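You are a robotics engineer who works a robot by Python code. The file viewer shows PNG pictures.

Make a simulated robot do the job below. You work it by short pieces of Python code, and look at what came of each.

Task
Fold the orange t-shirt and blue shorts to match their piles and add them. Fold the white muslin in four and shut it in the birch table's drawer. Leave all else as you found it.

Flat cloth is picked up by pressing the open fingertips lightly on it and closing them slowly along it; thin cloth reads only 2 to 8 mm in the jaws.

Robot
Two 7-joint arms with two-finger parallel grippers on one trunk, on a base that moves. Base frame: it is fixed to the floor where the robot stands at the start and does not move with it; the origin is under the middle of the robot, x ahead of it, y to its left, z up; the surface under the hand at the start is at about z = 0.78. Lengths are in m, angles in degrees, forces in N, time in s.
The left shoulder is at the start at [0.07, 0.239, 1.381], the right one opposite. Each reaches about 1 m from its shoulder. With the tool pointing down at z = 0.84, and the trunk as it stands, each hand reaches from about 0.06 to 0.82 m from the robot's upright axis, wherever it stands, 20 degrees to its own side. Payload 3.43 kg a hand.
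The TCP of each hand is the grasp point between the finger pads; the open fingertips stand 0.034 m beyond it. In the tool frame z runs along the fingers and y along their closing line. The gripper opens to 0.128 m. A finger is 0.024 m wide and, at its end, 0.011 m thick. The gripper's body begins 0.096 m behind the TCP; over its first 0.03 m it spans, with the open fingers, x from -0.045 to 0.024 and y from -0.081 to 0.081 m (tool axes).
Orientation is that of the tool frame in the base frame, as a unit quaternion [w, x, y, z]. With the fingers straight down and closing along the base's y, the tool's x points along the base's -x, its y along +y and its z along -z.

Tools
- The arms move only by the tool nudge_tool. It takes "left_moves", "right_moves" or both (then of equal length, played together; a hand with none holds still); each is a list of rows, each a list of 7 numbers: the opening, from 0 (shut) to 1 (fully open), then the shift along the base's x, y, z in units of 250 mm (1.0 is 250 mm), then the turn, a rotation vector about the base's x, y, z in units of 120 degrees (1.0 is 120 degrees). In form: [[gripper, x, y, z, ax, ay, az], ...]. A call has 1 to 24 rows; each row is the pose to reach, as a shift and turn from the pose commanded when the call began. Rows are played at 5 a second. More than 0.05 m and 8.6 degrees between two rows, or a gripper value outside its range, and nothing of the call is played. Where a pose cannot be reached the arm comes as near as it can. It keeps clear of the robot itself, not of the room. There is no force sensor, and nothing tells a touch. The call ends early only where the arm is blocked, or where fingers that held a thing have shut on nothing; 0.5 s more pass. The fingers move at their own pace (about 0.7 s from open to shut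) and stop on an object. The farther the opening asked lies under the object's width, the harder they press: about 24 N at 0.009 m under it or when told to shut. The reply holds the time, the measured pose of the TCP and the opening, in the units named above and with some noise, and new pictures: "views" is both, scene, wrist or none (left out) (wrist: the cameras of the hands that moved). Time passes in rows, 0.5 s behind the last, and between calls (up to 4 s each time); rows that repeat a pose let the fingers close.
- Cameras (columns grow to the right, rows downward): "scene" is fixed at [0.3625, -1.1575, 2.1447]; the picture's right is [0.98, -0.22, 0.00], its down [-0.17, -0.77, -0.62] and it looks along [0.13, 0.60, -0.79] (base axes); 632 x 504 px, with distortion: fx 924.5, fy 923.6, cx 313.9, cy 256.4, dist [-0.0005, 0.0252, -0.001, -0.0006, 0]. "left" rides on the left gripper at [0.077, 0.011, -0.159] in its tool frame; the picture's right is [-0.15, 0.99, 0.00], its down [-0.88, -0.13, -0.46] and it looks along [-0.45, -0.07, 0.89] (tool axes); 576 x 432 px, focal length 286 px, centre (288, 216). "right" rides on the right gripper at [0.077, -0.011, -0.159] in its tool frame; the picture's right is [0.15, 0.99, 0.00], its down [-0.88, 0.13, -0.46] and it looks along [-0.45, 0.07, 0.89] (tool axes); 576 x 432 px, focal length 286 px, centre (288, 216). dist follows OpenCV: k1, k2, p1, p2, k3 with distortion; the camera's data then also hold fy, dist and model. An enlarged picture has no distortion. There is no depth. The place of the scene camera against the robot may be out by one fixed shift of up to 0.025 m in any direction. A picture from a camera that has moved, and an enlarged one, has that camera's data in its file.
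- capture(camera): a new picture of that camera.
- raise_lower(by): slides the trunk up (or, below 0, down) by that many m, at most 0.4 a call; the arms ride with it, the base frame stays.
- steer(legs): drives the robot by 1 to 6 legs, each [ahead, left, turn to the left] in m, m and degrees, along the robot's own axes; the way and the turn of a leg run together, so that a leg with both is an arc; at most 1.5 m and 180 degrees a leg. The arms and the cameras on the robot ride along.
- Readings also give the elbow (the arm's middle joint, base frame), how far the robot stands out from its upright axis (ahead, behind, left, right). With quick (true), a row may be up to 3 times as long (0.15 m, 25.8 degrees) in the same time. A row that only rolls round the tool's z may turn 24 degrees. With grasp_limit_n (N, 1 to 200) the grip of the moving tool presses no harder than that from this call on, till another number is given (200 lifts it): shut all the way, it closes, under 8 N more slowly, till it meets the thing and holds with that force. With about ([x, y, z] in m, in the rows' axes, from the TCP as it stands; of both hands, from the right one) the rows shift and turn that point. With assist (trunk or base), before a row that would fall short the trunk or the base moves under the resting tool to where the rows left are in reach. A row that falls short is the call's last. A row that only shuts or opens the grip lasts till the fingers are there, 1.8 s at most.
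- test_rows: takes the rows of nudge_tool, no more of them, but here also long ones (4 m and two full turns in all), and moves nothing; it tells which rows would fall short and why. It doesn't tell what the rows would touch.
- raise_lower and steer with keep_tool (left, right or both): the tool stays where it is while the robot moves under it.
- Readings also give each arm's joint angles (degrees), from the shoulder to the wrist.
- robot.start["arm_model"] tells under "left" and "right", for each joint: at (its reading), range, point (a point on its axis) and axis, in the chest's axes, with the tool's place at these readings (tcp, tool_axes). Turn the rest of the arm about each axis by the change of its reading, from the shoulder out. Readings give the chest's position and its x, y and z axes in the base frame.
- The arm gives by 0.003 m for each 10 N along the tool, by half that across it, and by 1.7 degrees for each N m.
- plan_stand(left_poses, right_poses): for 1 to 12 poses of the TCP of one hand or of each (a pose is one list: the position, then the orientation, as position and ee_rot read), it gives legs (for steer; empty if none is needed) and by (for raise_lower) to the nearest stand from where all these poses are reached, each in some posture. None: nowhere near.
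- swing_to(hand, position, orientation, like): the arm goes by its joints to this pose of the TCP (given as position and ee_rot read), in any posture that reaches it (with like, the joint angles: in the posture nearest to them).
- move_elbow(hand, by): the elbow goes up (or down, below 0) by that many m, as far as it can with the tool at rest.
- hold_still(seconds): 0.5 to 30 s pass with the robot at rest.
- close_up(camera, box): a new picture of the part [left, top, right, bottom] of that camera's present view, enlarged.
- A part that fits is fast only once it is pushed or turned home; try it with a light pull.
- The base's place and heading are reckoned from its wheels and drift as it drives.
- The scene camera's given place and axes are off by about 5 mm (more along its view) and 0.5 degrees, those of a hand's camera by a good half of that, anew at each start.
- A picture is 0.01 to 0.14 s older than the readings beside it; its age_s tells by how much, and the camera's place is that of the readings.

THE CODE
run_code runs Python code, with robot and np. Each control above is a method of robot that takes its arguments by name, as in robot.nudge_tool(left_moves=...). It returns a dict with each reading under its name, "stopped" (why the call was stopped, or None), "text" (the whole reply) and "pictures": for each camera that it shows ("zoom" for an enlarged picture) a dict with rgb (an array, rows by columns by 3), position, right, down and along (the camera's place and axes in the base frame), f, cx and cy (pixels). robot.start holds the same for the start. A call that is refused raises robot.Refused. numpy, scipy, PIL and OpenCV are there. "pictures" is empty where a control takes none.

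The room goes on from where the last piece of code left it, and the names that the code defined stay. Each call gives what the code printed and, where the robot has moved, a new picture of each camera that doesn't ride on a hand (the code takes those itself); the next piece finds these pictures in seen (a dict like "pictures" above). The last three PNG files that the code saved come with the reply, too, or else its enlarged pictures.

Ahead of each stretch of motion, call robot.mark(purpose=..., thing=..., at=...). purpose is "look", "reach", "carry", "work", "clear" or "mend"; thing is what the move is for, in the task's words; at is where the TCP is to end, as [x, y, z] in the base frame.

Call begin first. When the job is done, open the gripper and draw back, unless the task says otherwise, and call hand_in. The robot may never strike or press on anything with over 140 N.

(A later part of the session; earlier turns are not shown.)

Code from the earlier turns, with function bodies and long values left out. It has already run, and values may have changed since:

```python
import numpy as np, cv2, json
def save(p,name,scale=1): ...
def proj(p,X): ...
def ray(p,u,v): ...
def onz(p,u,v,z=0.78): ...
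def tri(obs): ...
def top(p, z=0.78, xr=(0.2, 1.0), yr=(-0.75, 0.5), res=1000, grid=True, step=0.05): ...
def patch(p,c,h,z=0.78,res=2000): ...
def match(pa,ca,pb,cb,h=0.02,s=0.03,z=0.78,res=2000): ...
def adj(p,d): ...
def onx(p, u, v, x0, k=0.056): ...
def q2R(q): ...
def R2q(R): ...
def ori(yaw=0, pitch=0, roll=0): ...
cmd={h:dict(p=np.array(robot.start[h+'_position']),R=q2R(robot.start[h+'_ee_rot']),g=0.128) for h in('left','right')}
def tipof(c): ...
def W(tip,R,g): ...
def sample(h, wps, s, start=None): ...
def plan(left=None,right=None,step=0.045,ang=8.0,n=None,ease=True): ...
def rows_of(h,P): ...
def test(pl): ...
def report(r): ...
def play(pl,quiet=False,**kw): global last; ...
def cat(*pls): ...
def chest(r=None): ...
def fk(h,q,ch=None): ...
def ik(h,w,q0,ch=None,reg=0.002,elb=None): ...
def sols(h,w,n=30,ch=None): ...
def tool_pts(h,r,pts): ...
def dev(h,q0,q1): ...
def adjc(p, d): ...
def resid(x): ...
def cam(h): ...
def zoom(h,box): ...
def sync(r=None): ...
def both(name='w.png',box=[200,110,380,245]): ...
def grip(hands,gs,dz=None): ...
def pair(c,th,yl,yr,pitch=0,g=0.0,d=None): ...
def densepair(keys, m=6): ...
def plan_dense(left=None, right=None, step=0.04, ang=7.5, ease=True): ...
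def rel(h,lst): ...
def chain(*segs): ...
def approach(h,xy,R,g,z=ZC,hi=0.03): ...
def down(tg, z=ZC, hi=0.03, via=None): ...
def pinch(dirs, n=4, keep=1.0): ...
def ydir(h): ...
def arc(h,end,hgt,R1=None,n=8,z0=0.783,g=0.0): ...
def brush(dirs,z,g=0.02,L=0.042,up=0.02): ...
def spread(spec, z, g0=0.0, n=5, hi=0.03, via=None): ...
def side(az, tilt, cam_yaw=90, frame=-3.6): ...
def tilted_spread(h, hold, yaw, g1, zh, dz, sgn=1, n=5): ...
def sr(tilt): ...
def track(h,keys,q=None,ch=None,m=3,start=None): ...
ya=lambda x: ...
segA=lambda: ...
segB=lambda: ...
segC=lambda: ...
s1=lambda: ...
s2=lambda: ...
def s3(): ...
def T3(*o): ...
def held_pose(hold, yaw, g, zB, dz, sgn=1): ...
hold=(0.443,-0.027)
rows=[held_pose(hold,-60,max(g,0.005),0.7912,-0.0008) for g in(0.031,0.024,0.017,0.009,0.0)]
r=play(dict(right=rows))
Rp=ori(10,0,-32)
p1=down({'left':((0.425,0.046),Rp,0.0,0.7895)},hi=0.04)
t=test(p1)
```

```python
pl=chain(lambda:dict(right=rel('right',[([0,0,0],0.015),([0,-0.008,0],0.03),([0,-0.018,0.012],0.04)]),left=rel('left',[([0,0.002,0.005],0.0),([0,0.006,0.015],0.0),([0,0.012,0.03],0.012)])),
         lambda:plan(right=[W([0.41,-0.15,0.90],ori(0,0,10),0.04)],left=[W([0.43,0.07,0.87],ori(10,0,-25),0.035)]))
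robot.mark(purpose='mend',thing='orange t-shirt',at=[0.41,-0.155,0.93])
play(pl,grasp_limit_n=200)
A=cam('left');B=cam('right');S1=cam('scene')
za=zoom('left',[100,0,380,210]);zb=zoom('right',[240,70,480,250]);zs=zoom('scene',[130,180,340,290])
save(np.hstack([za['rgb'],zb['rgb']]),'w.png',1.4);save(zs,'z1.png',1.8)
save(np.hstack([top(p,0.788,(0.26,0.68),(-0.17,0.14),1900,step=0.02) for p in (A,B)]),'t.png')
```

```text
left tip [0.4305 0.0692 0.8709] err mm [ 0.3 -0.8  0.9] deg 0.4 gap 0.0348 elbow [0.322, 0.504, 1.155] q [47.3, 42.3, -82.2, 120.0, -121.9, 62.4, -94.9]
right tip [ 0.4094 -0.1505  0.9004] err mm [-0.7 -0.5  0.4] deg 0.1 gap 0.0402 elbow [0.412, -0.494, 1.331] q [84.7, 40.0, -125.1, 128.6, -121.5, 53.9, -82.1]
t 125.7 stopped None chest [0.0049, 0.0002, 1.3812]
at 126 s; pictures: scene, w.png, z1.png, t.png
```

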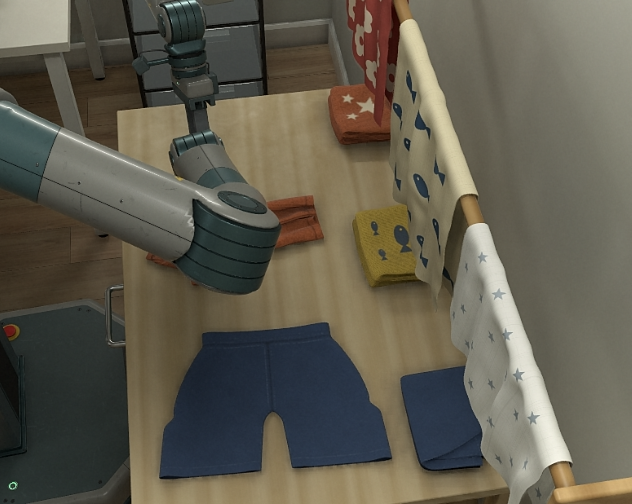

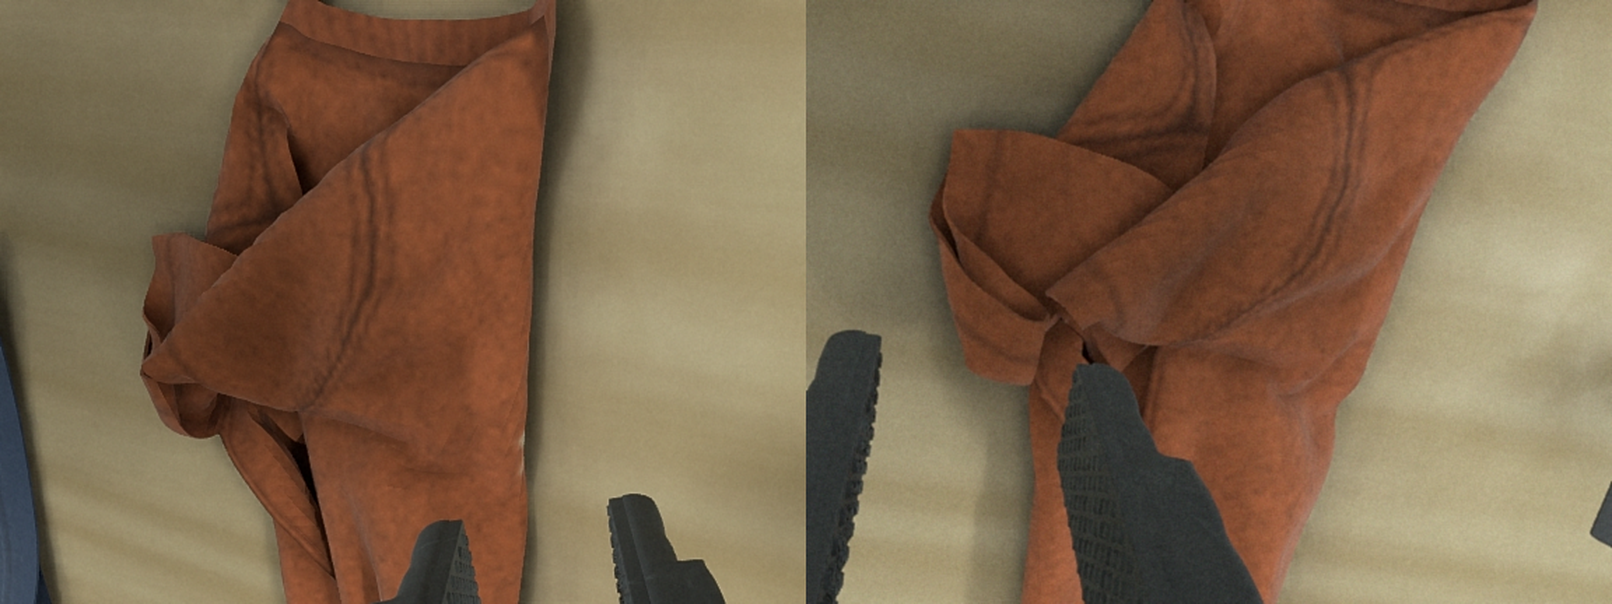

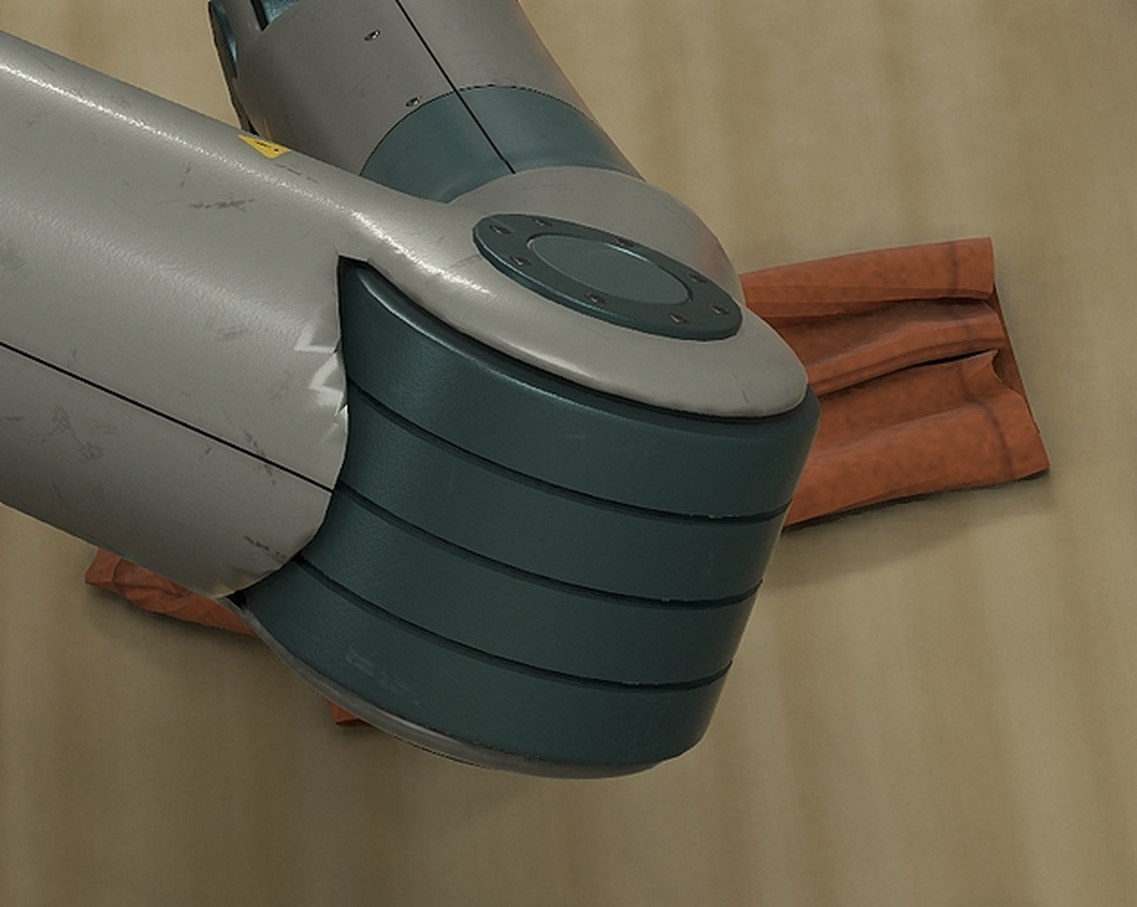

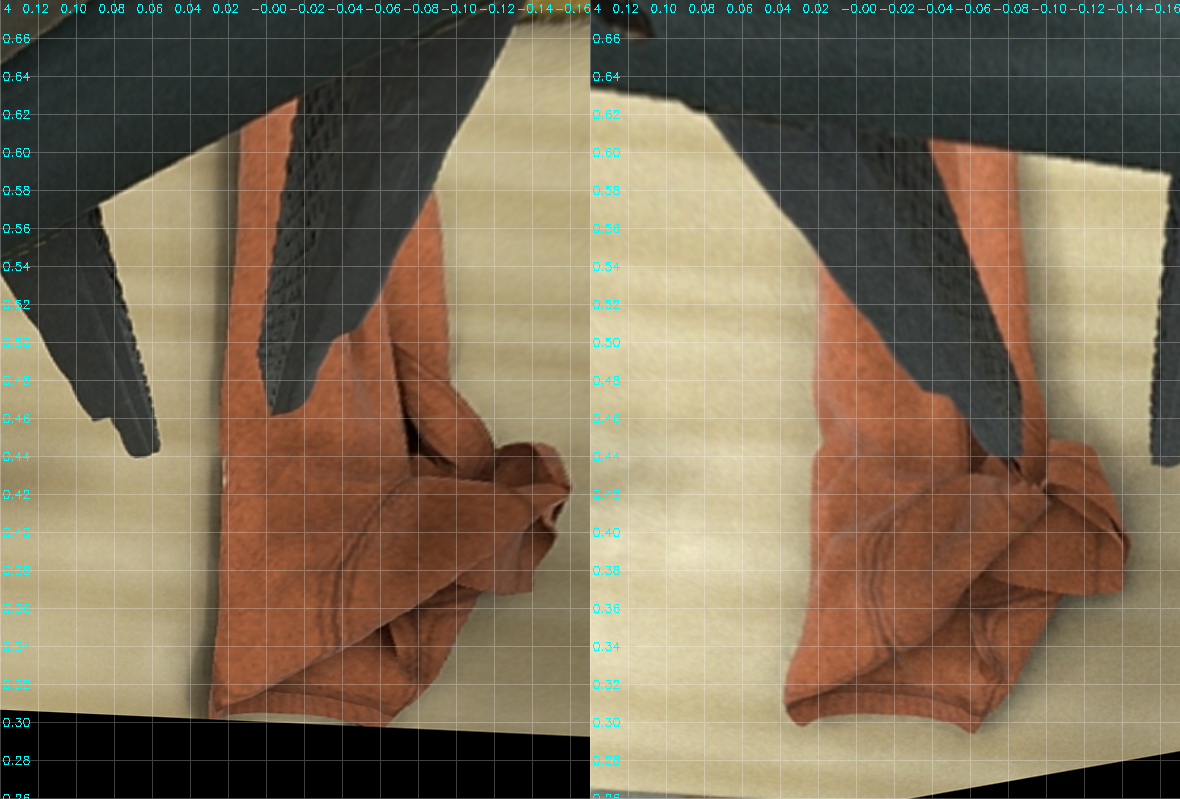

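```python
s=1.4
T3((za,150,335,s),(zb,242,293,s))
T3((za,300,410,s),(zb,354,343,s))
T3((za,152,237,s),(zb,149,130,s))
T3((za,142,372,s),(zb,242,320,s))
T3((za,143,312,s),(zb,124,212,s))
T3((za,360,148,s),(zb,538,68,s))
T3((za,190,378,s),(zb,290,335,s))
za2=zoom('left',[130,65,260,162]);zb2=zoom('right',[265,95,365,195])
save(np.hstack([za2['rgb'],zb2['rgb']]),'w.png',1.4)
```

```text
[ 0.4031 -0.112   0.8221] [0.0036 0.0036]
[ 0.4252 -0.0639  0.8011] [0.0005 0.0005]
[ 0.3694 -0.1395  0.788 ] [0.0001 0.0001]
[ 0.4124 -0.1121  0.8277] [0.0008 0.0008]
[ 0.3951 -0.1448  0.7937] [0.0018 0.0018]
[ 0.3376 -0.0282  0.8021] [0.0015 0.0015]
[ 0.4154 -0.0949  0.8227] [0.0026 0.0026]
at 126 s; pictures: w.png
```

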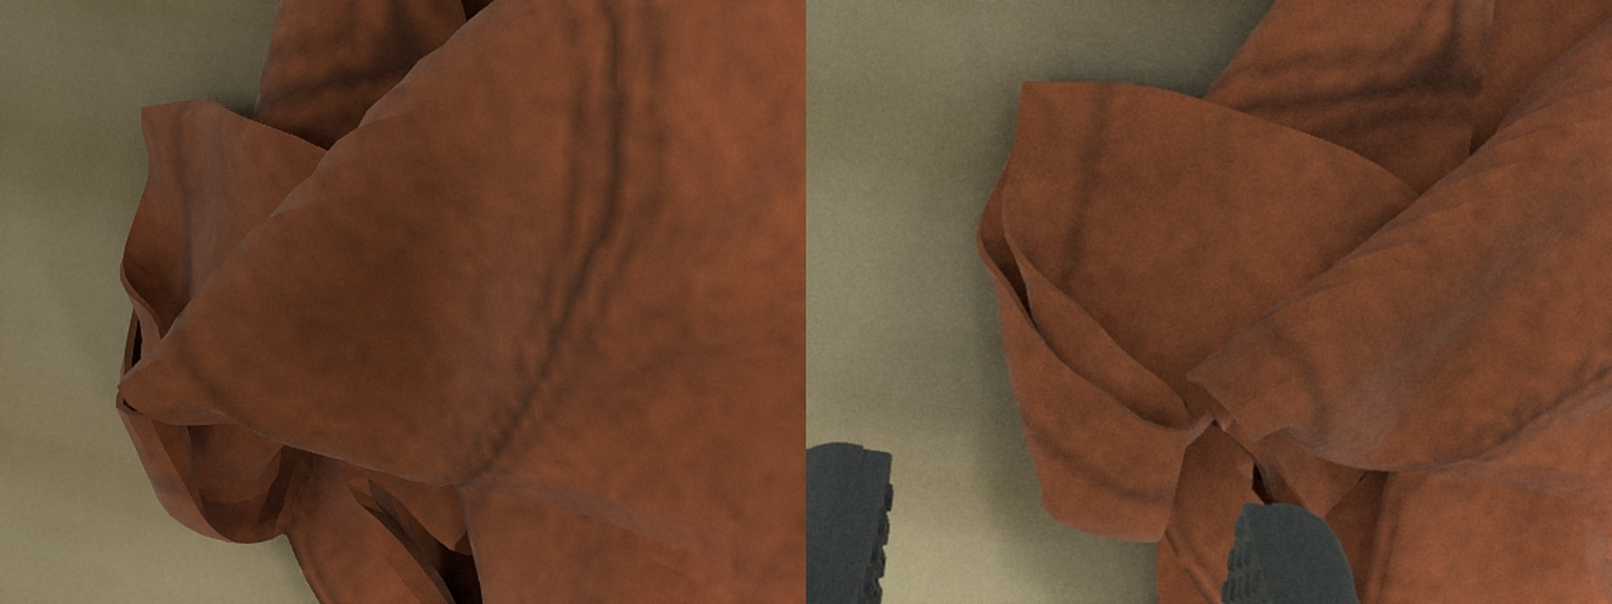

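```python
sync()
Rt=ori(90,0,-22)
pl=chain(lambda:plan(left=[W([0.408,-0.04,0.875],ori(70,0,-22),0.055),W([0.403,-0.083,0.84],Rt,0.058)],right=[W([0.39,-0.21,0.89],ori(0,0,22),0.03),W([0.385,-0.225,0.875],ori(0,0,25),0.027)]),
         lambda:dict(left=[W([0.403,-0.089,0.822],Rt,0.058),W([0.403,-0.092,0.81],Rt,0.058)]))
t=test(pl)
if 'every row' in t['text']:
    robot.mark(purpose='mend',thing='orange t-shirt',at=[0.403,-0.079,0.841])
    play(pl)
    save(np.hstack([zoom('left',[180,90,400,255])['rgb'],zoom('right',[280,70,480,220])['rgb']]),'w.png',1.3)
```

```text
14 rows: every row is in reach
left tip [ 0.4029 -0.0921  0.8094] err mm [-0.1 -0.2 -0.5] deg 0.4 gap 0.057 elbow [0.296, 0.329, 1.027] q [31.1, 16.2, -71.3, 106.8, -139.5, 79.3, -15.1]
right tip [ 0.3858 -0.2256  0.8745] err mm [ 0.8 -0.5 -0.4] deg 0.3 gap 0.0281 elbow [0.286, -0.603, 1.307] q [75.1, 61.7, -121.6, 125.3, -115.7, 36.3, -111.5]
t 129.9 stopped None chest [0.0042, -0.0018, 1.3812]
at 130 s; pictures: scene, w.png
```

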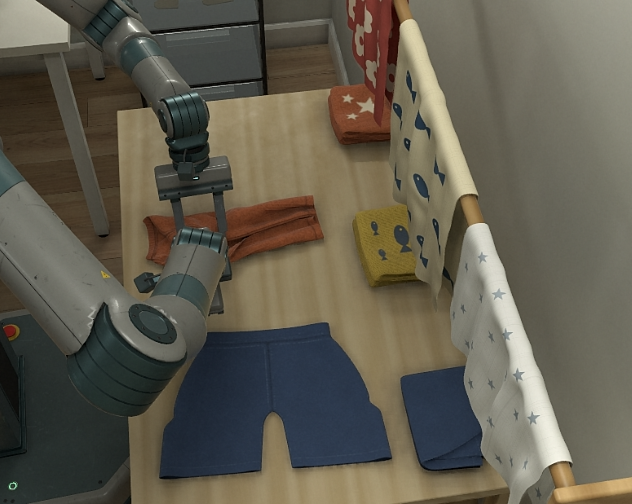

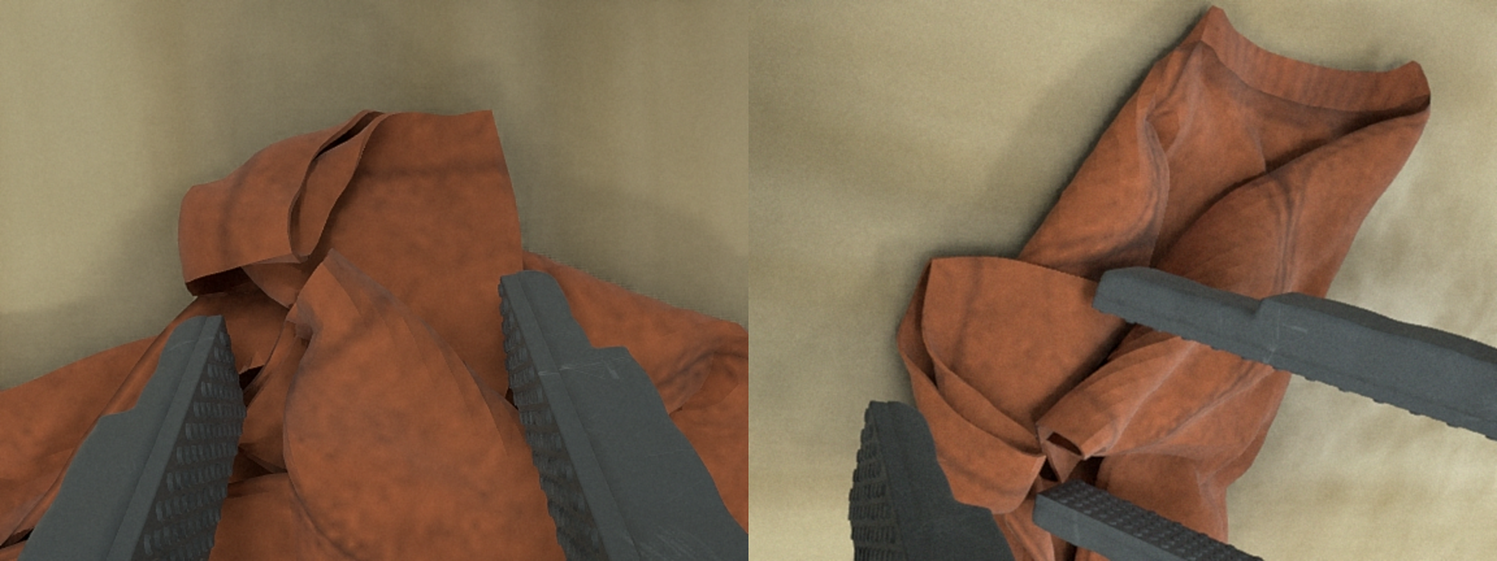

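```python
robot.mark(purpose='mend',thing='orange t-shirt',at=[0.41,0.17,0.83])
r=play(dict(left=[W([0.404,-0.088,0.81],Rt,g) for g in(0.04,0.022,0.008,0.0)]))
if r['left_finger_gap']>0.002:
    pl=plan(left=[W([0.405,-0.04,0.865],ori(90,0,-12),0),W([0.407,0.05,0.885],ori(90,0,0),0),W([0.41,0.135,0.845],ori(90,0,12),0),W([0.41,0.175,0.80],ori(90,0,18),0)],
            right=[W([0.385,-0.222,0.875],ori(0,0,24),0.027),W([0.385,-0.20,0.872],ori(0,0,20),0.027),W([0.385,-0.17,0.868],ori(0,0,12),0.027),W([0.385,-0.135,0.862],ori(0,0,5),0.027)],step=0.035)
    t=test(pl)
    if 'every row' in t['text']: play(pl)
A=cam('left');B=cam('right');S1=cam('scene')
save(np.hstack([A['rgb'],B['rgb']]),'w.png',1.4)
save(np.hstack([top(p,0.785,(0.26,0.68),(-0.18,0.22),1600,step=0.02) for p in (A,B)]),'t.png')
```

```text
left tip [ 0.4043 -0.0878  0.8101] err mm [0.4 0.2 0.1] deg 0.2 gap 0.0027 elbow [0.296, 0.334, 1.028] q [31.1, 16.8, -70.9, 107.0, -138.9, 78.9, -15.4]
right tip [ 0.3854 -0.2251  0.8746] err mm [ 0.4 -0.  -0.3] deg 0.3 gap 0.0281 elbow [0.286, -0.603, 1.306] q [75.1, 61.7, -121.6, 125.3, -115.8, 36.3, -111.3]
t 131.7 stopped None chest [0.0042, -0.0019, 1.3812]
10 rows: every row is in reach
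left tip [0.4095 0.176  0.8001] err mm [-0.5  0.9  0.1] deg 0.2 gap 0.0027 elbow [0.366, 0.42, 1.129] q [50.0, 29.2, -95.1, 111.8, -133.1, 99.9, -2.5]
right tip [ 0.3854 -0.1341  0.8625] err mm [0.3 1.  0.5] deg 0.3 gap 0.0281 elbow [0.41, -0.47, 1.257] q [72.2, 36.4, -116.3, 127.4, -126.8, 66.8, -79.3]
t 135.0 stopped None chest [0.005, -0.0003, 1.3813]
at 135 s; pictures: scene, w.png, t.png
```

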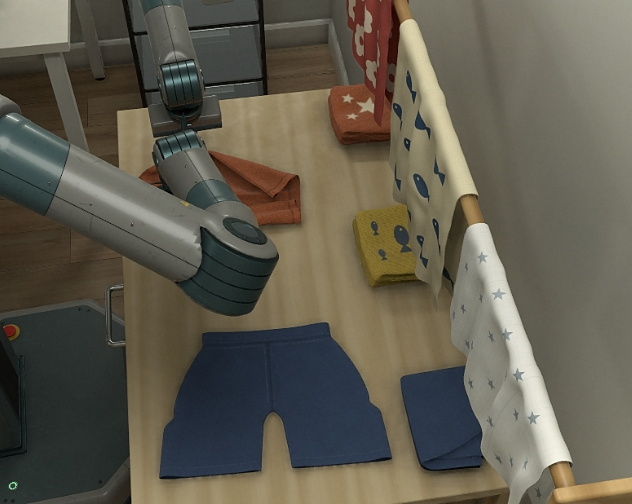

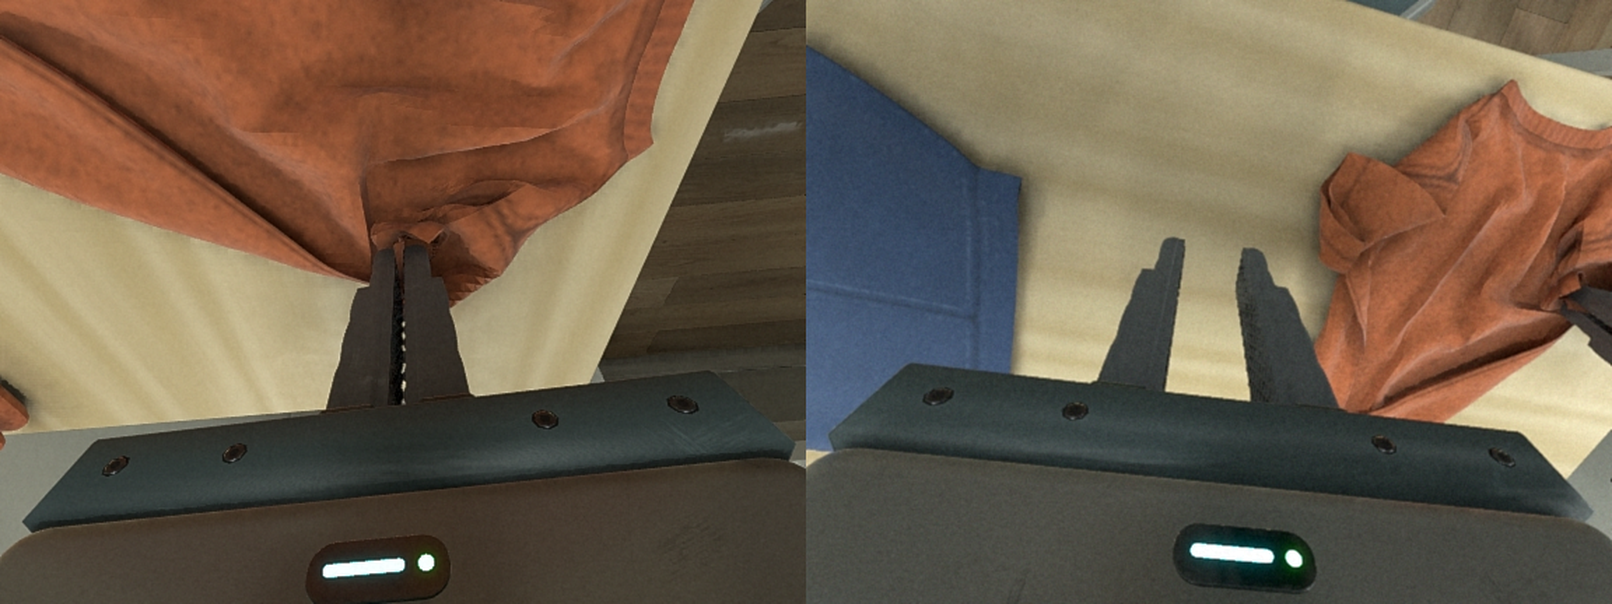

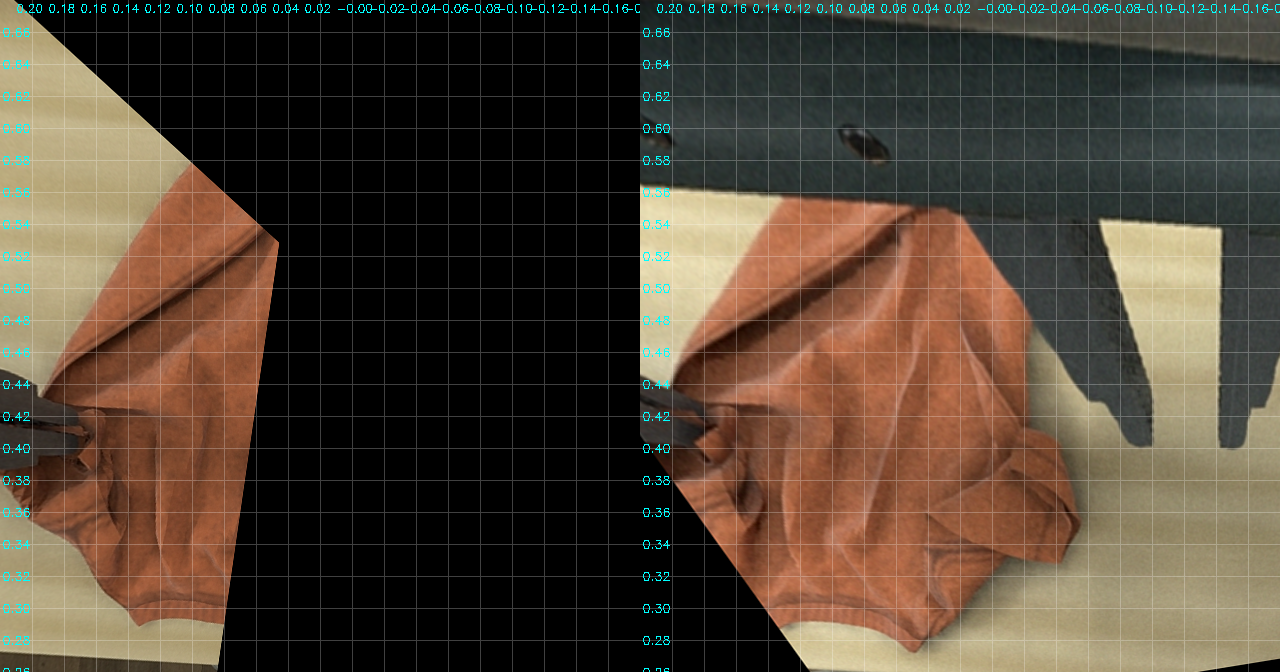

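```python
zb=zoom('right',[340,80,490,215]);save(zb,'z1.png',1.6)
save(top(zb,0.785,(0.28,0.44),(-0.08,0.08),4500,step=0.01),'t.png')
```

```text
at 135 s; pictures: z1.png, t.png
```

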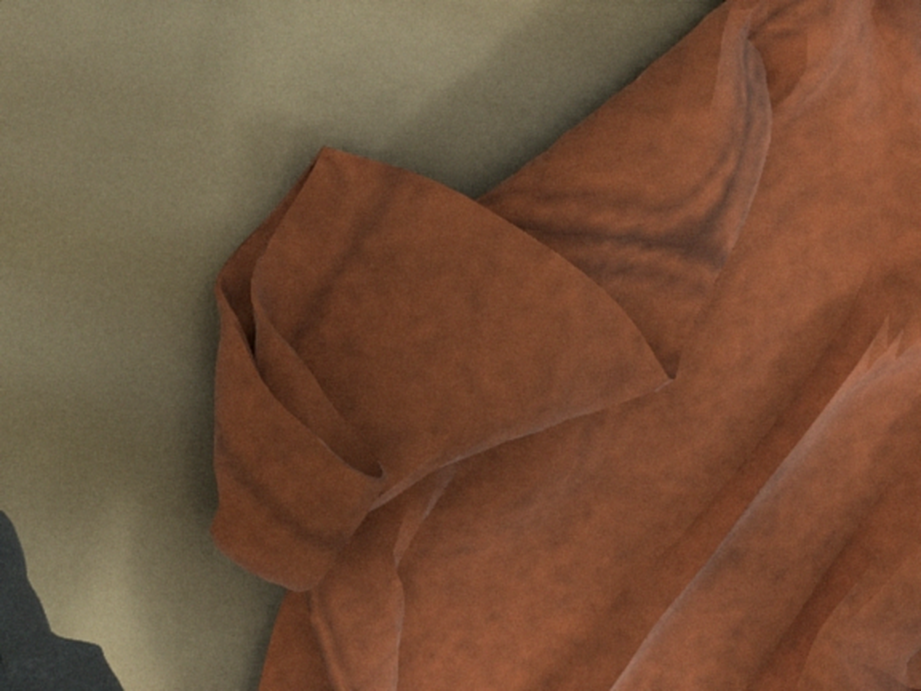

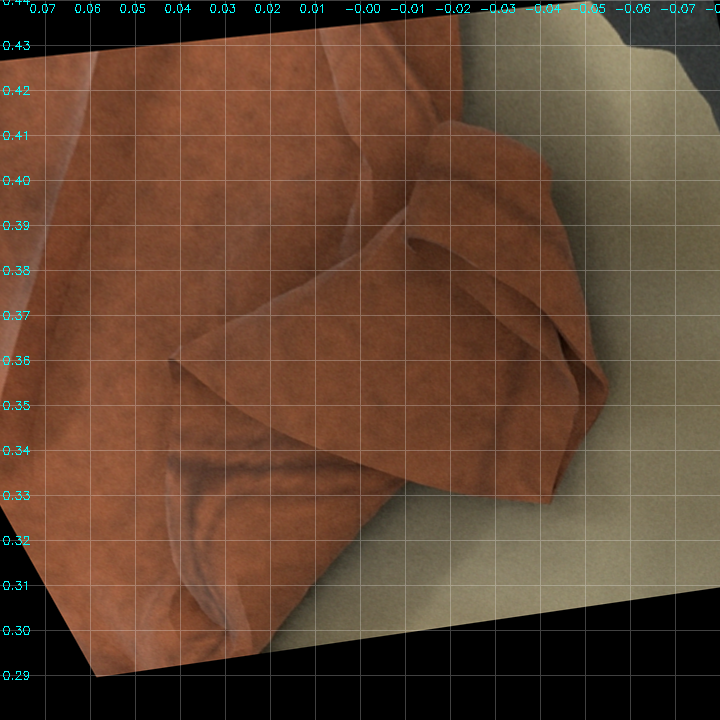

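```python
sync()
pl=down({'right':((0.349,-0.042),ori(-8),0.033,0.7815)},hi=0.045)
t=test(pl)
if 'every row' in t['text']:
    robot.mark(purpose='mend',thing='orange t-shirt',at=[0.349,-0.03,0.816])
    play(pl); a=zoom('right',[180,90,400,255])
    play(pinch({'right':ydir('right')},keep=0.6)); b=zoom('right',[180,90,400,255])
    save(np.hstack([a['rgb'],b['rgb']]),'w.png',1.2)
```

```text
7 rows: every row is in reach
left tip [0.4093 0.1763 0.8004] err mm [-0.2  0.3  0.3] deg 0.2 gap 0.0027 elbow [0.367, 0.42, 1.128] q [50.0, 29.2, -95.0, 112.0, -133.0, 100.0, -2.5]
right tip [ 0.3501 -0.0416  0.7844] err mm [0.9 0.3 2.9] deg 0.4 gap 0.0329 elbow [0.427, -0.35, 1.169] q [61.3, 18.9, -115.8, 115.6, -131.8, 74.2, -62.6]
t 136.7 stopped None chest [0.0042, 0.0004, 1.3801]
left tip [0.4093 0.1758 0.8002] err mm [-0.2 -0.2  0.1] deg 0.2 gap 0.0027 elbow [0.367, 0.42, 1.128] q [50.0, 29.2, -95.0, 111.9, -133.0, 100.0, -2.5]
right tip [ 0.3508 -0.0344  0.7842] err mm [ 0.7 -1.1  2.7] deg 0.3 gap 0.0049 elbow [0.428, -0.344, 1.167] q [61.2, 18.0, -115.3, 114.7, -131.0, 74.2, -62.8]
t 137.8 stopped None chest [0.0041, 0.0, 1.3799]
at 138 s; pictures: scene, w.png
```

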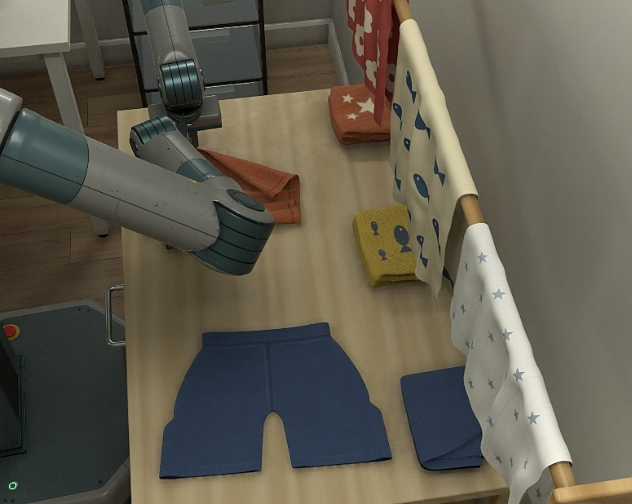

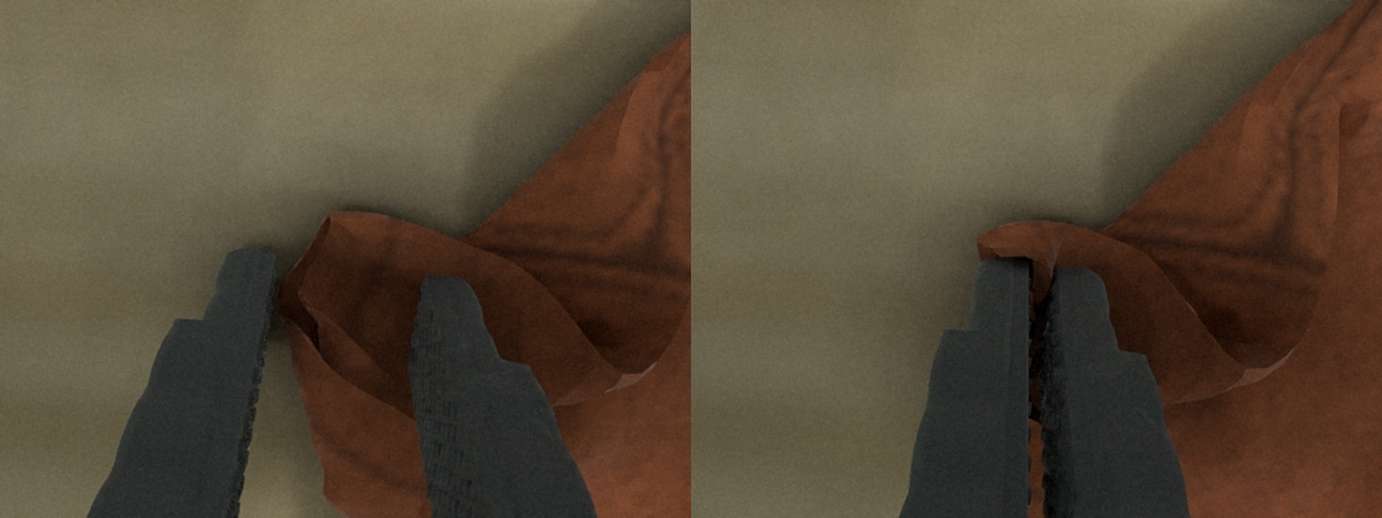

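```python
pl=plan(left=[W([0.405,0.20,0.83],ori(85,0,10),0),W([0.40,0.228,0.825],ori(80,0,5),0)],right=[W([0.375,-0.085,0.825],ori(5,0,3),0),W([0.395,-0.128,0.82],ori(18,0,8),0)],step=0.02)
t=test(pl)
if 'every row' in t['text']:
    robot.mark(purpose='mend',thing='orange t-shirt',at=[0.395,-0.13,0.854])
    play(pl)
A=cam('left');B=cam('right');S1=cam('scene')
save(np.hstack([A['rgb'],B['rgb']]),'w.png',1.4)
save(zoom('scene',[110,100,360,300]),'z1.png',1.6)
```

```text
8 rows: every row is in reach
left tip [0.4009 0.2252 0.8261] err mm [ 0.8 -2.4  1.1] deg 0.7 gap 0.0027 elbow [0.319, 0.524, 1.178] q [51.0, 45.8, -92.8, 122.2, -131.1, 83.9, -19.0]
right tip [ 0.3962 -0.1253  0.8201] err mm [1.2 2.3 0. ] deg 0.8 gap 0.0035 elbow [0.415, -0.461, 1.254] q [72.4, 34.7, -122.4, 120.8, -129.6, 55.6, -98.1]
t 140.5 stopped None chest [0.0048, 0.0003, 1.3814]
at 141 s; pictures: scene, w.png, z1.png
```

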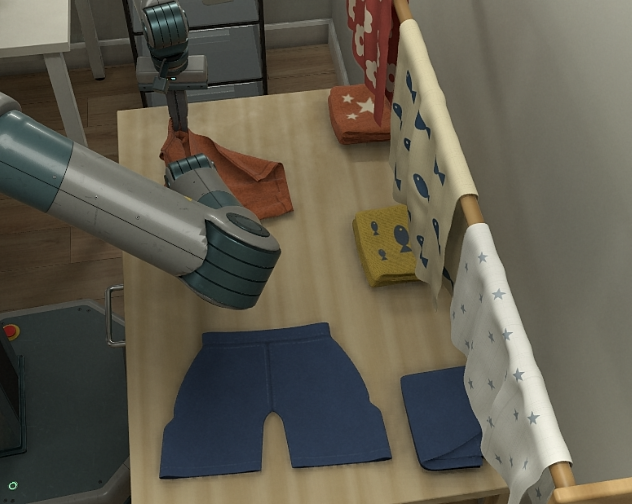

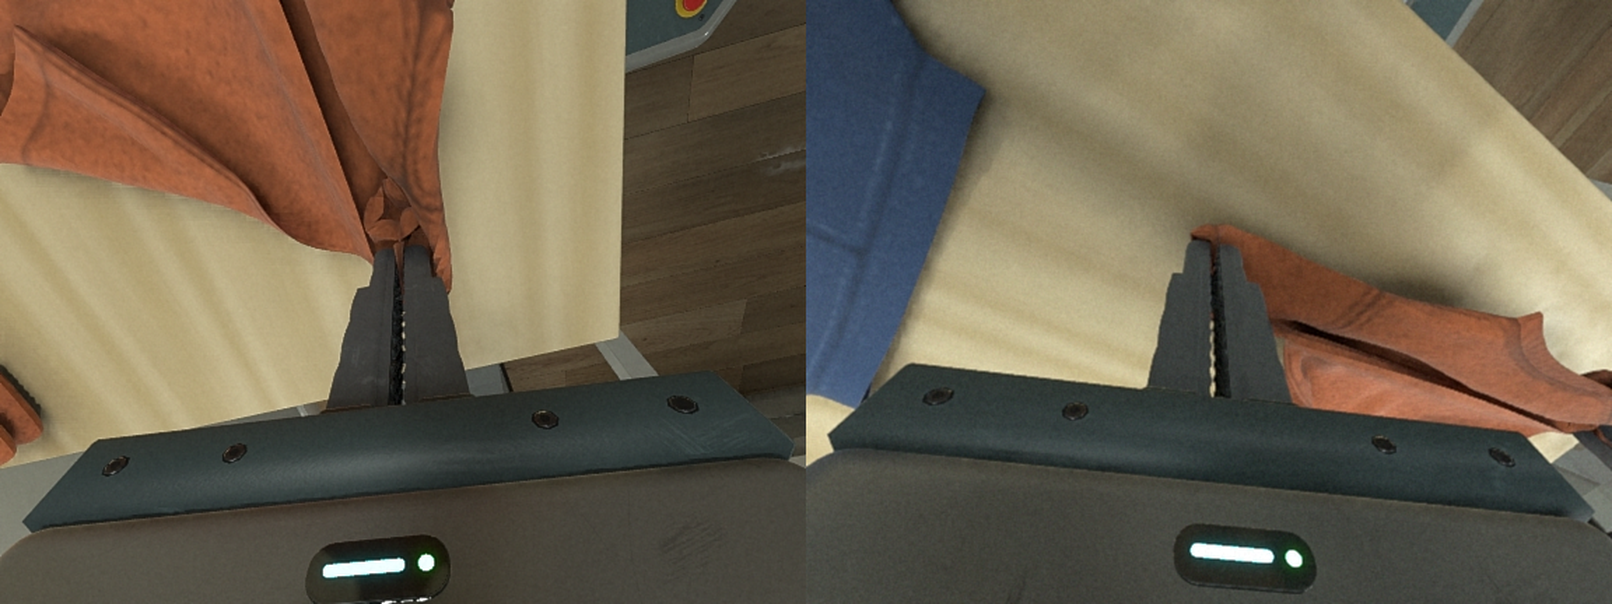

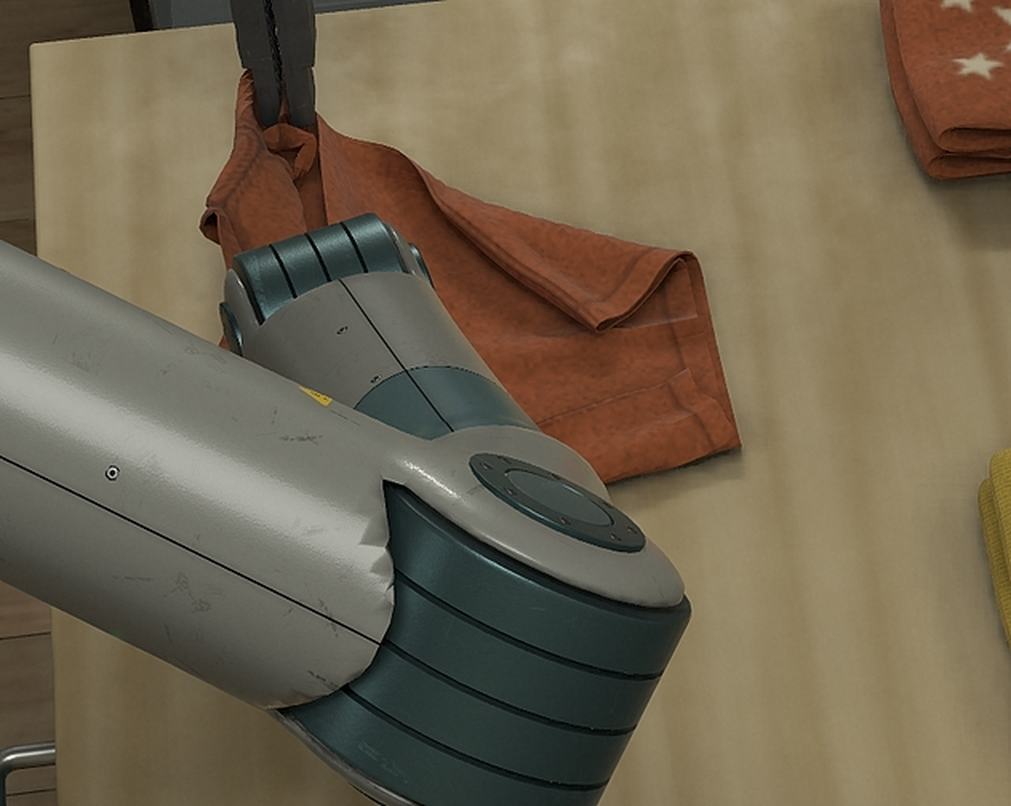

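```python
pl=chain(lambda:plan(left=[W([0.385,0.224,0.796],ori(80,0,15),0)],right=[W([0.38,-0.122,0.7865],ori(18,0,0),0)],step=0.015),
  lambda:dict(left=rel('left',[([0,0,0],0.015),([0,0.008,0.002],0.03),([0,0.025,0.006],0.03),([0,0.04,0.03],0.03)]),right=rel('right',[([0.002,-0.005,-0.002],0.014),([0.004,-0.013,-0.003],0.03),([0.007,-0.021,-0.003],0.045),([0.008,-0.024,0.025],0.045)])),
  lambda:plan(left=[W([0.46,0.20,0.92],ori(35,0,-12),0.035)],right=[W([0.46,-0.07,0.92],ori(0,0,12),0.035)]))
t=test(pl)
if 'every row' in t['text']:
    robot.mark(purpose='mend',thing='orange t-shirt',at=[0.38,-0.122,0.82])
    play(pl)
A=cam('left');B=cam('right');S1=cam('scene')
save(np.hstack([A['rgb'],B['rgb']]),'w.png',1.4)
save(np.hstack([top(p,0.785,(0.25,0.65),(-0.18,0.28),1500,step=0.02) for p in (A,B)]),'t.png')
```

```text
16 rows: every row is in reach
left tip [0.4597 0.1997 0.9194] err mm [-0.3 -0.3 -0.6] deg 0.1 gap 0.0332 elbow [0.328, 0.56, 1.259] q [64.7, 52.6, -92.2, 122.5, -111.5, 68.3, -73.4]
right tip [ 0.4606 -0.0705  0.9187] err mm [ 0.7 -0.4 -1.3] deg 0.2 gap 0.0359 elbow [0.439, -0.444, 1.301] q [79.4, 32.5, -111.0, 119.6, -112.6, 60.0, -87.3]
t 145.4 stopped None chest [0.0052, 0.0007, 1.3816]
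at 145 s; pictures: scene, w.png, t.png
```

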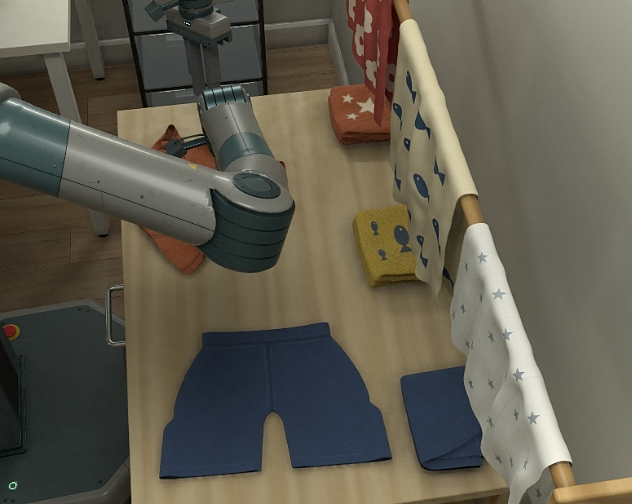

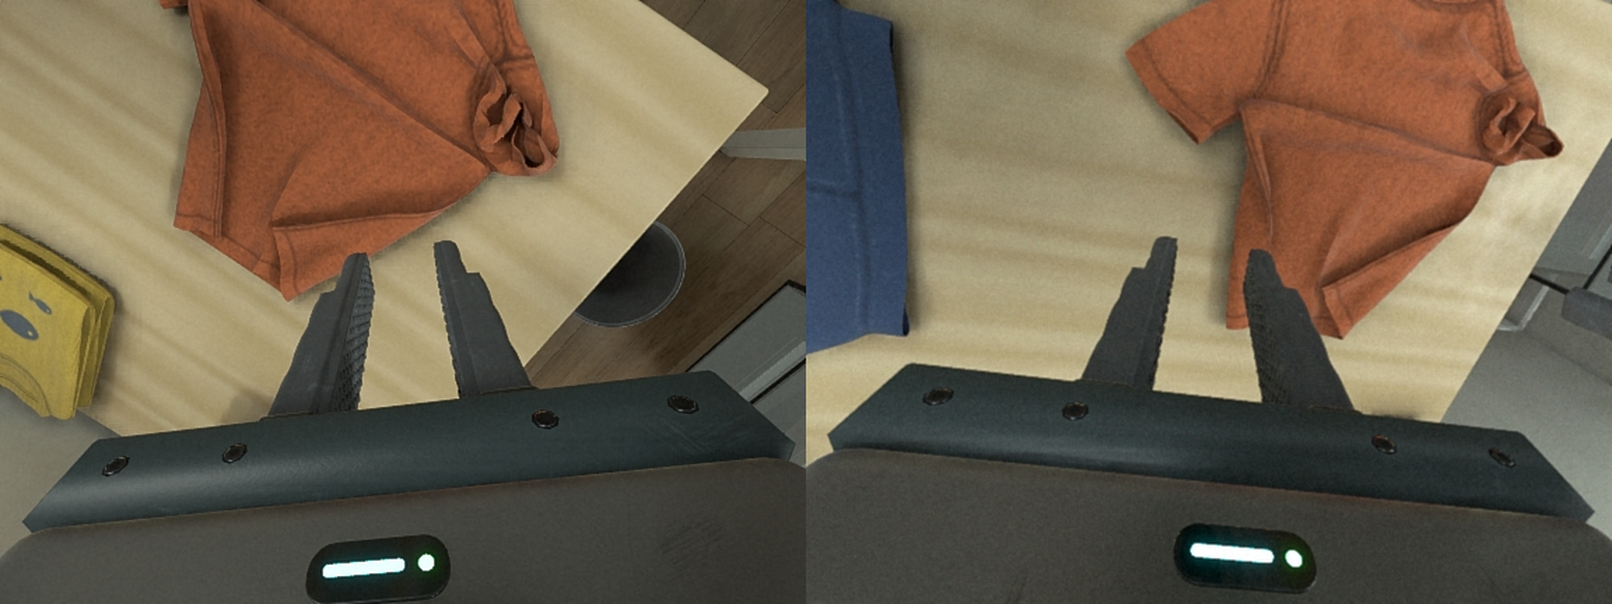

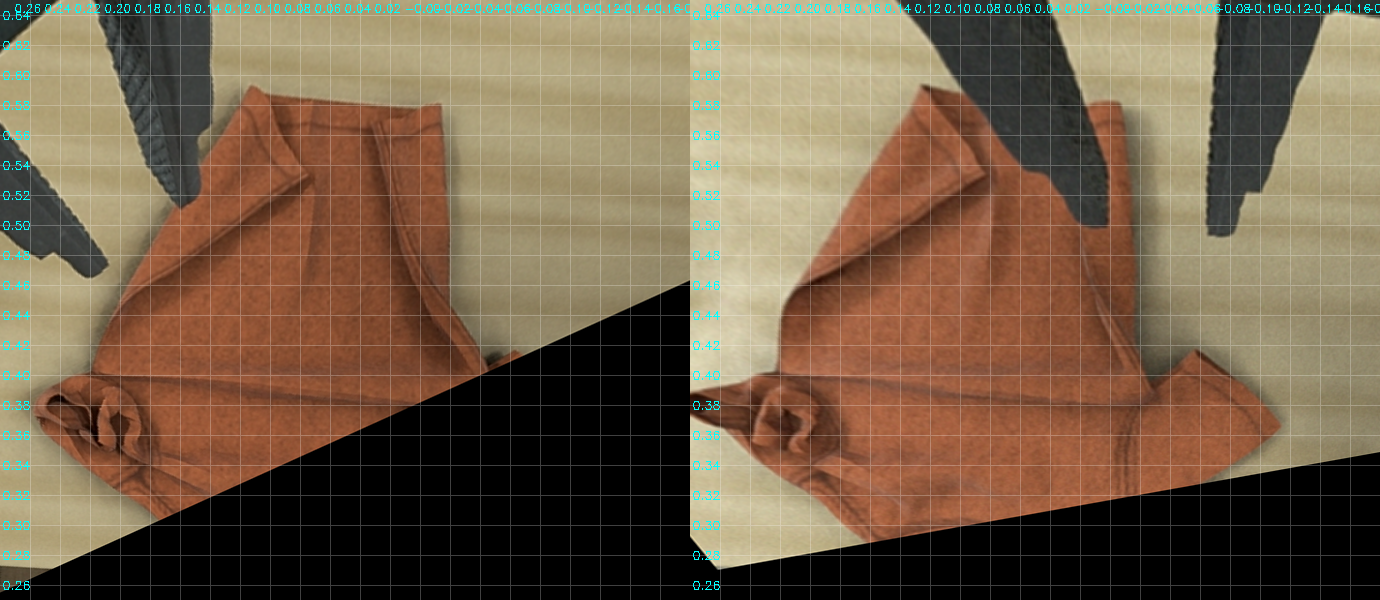

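```python
zl=zoom('left',[310,20,420,140]);save(zl,'z1.png',1.5)
sync()
Ra=ori(-3,10);Rb=ori(-3,-14)
pl=chain(lambda:down({'right':((0.337,0.092),Ra,0.09,0.7825),'left':((0.475,0.088),Rb,0.085,0.784)},hi=0.05),
   lambda:dict(left=[W([x,0.088,0.7835],Rb,0.085) for x in(0.487,0.50,0.512,0.522)]+[W([0.524,0.088,0.80],Rb,0.085)]),
   lambda:plan(left=[W([0.47,0.17,0.88],ori(0,-5,-12),0.03)]))
t=test(pl)
if 'every row' in t['text']:
    robot.mark(purpose='mend',thing='orange t-shirt',at=[0.53,0.088,0.817])
    play(pl)
    A=cam('left');B=cam('right');S1=cam('scene')
    save(np.hstack([A['rgb'],B['rgb']]),'w.png',1.4)
    save(np.hstack([top(p,0.785,(0.23,0.65),(-0.14,0.30),1500,step=0.02) for p in (A,B)]),'t.png')
```

```text
19 rows: every row is in reach
left tip [0.4704 0.1695 0.8794] err mm [ 0.3 -0.4 -0.6] deg 0.2 gap 0.0297 elbow [0.363, 0.5219, 1.244] q [65.6, 45.4, -96.8, 113.3, -107.2, 65.6, -111.1]
right tip [0.336  0.0919 0.7844] err mm [-0.9  0.   1.9] deg 0.4 gap 0.0899 elbow [0.434, -0.194, 1.158] q [60.7, -2.4, -119.8, 106.6, -136.0, 80.5, -53.3]
t 149.8 stopped None chest [0.0049, 0.0018, 1.381]
at 150 s; pictures: scene, z1.png, w.png, t.png
```

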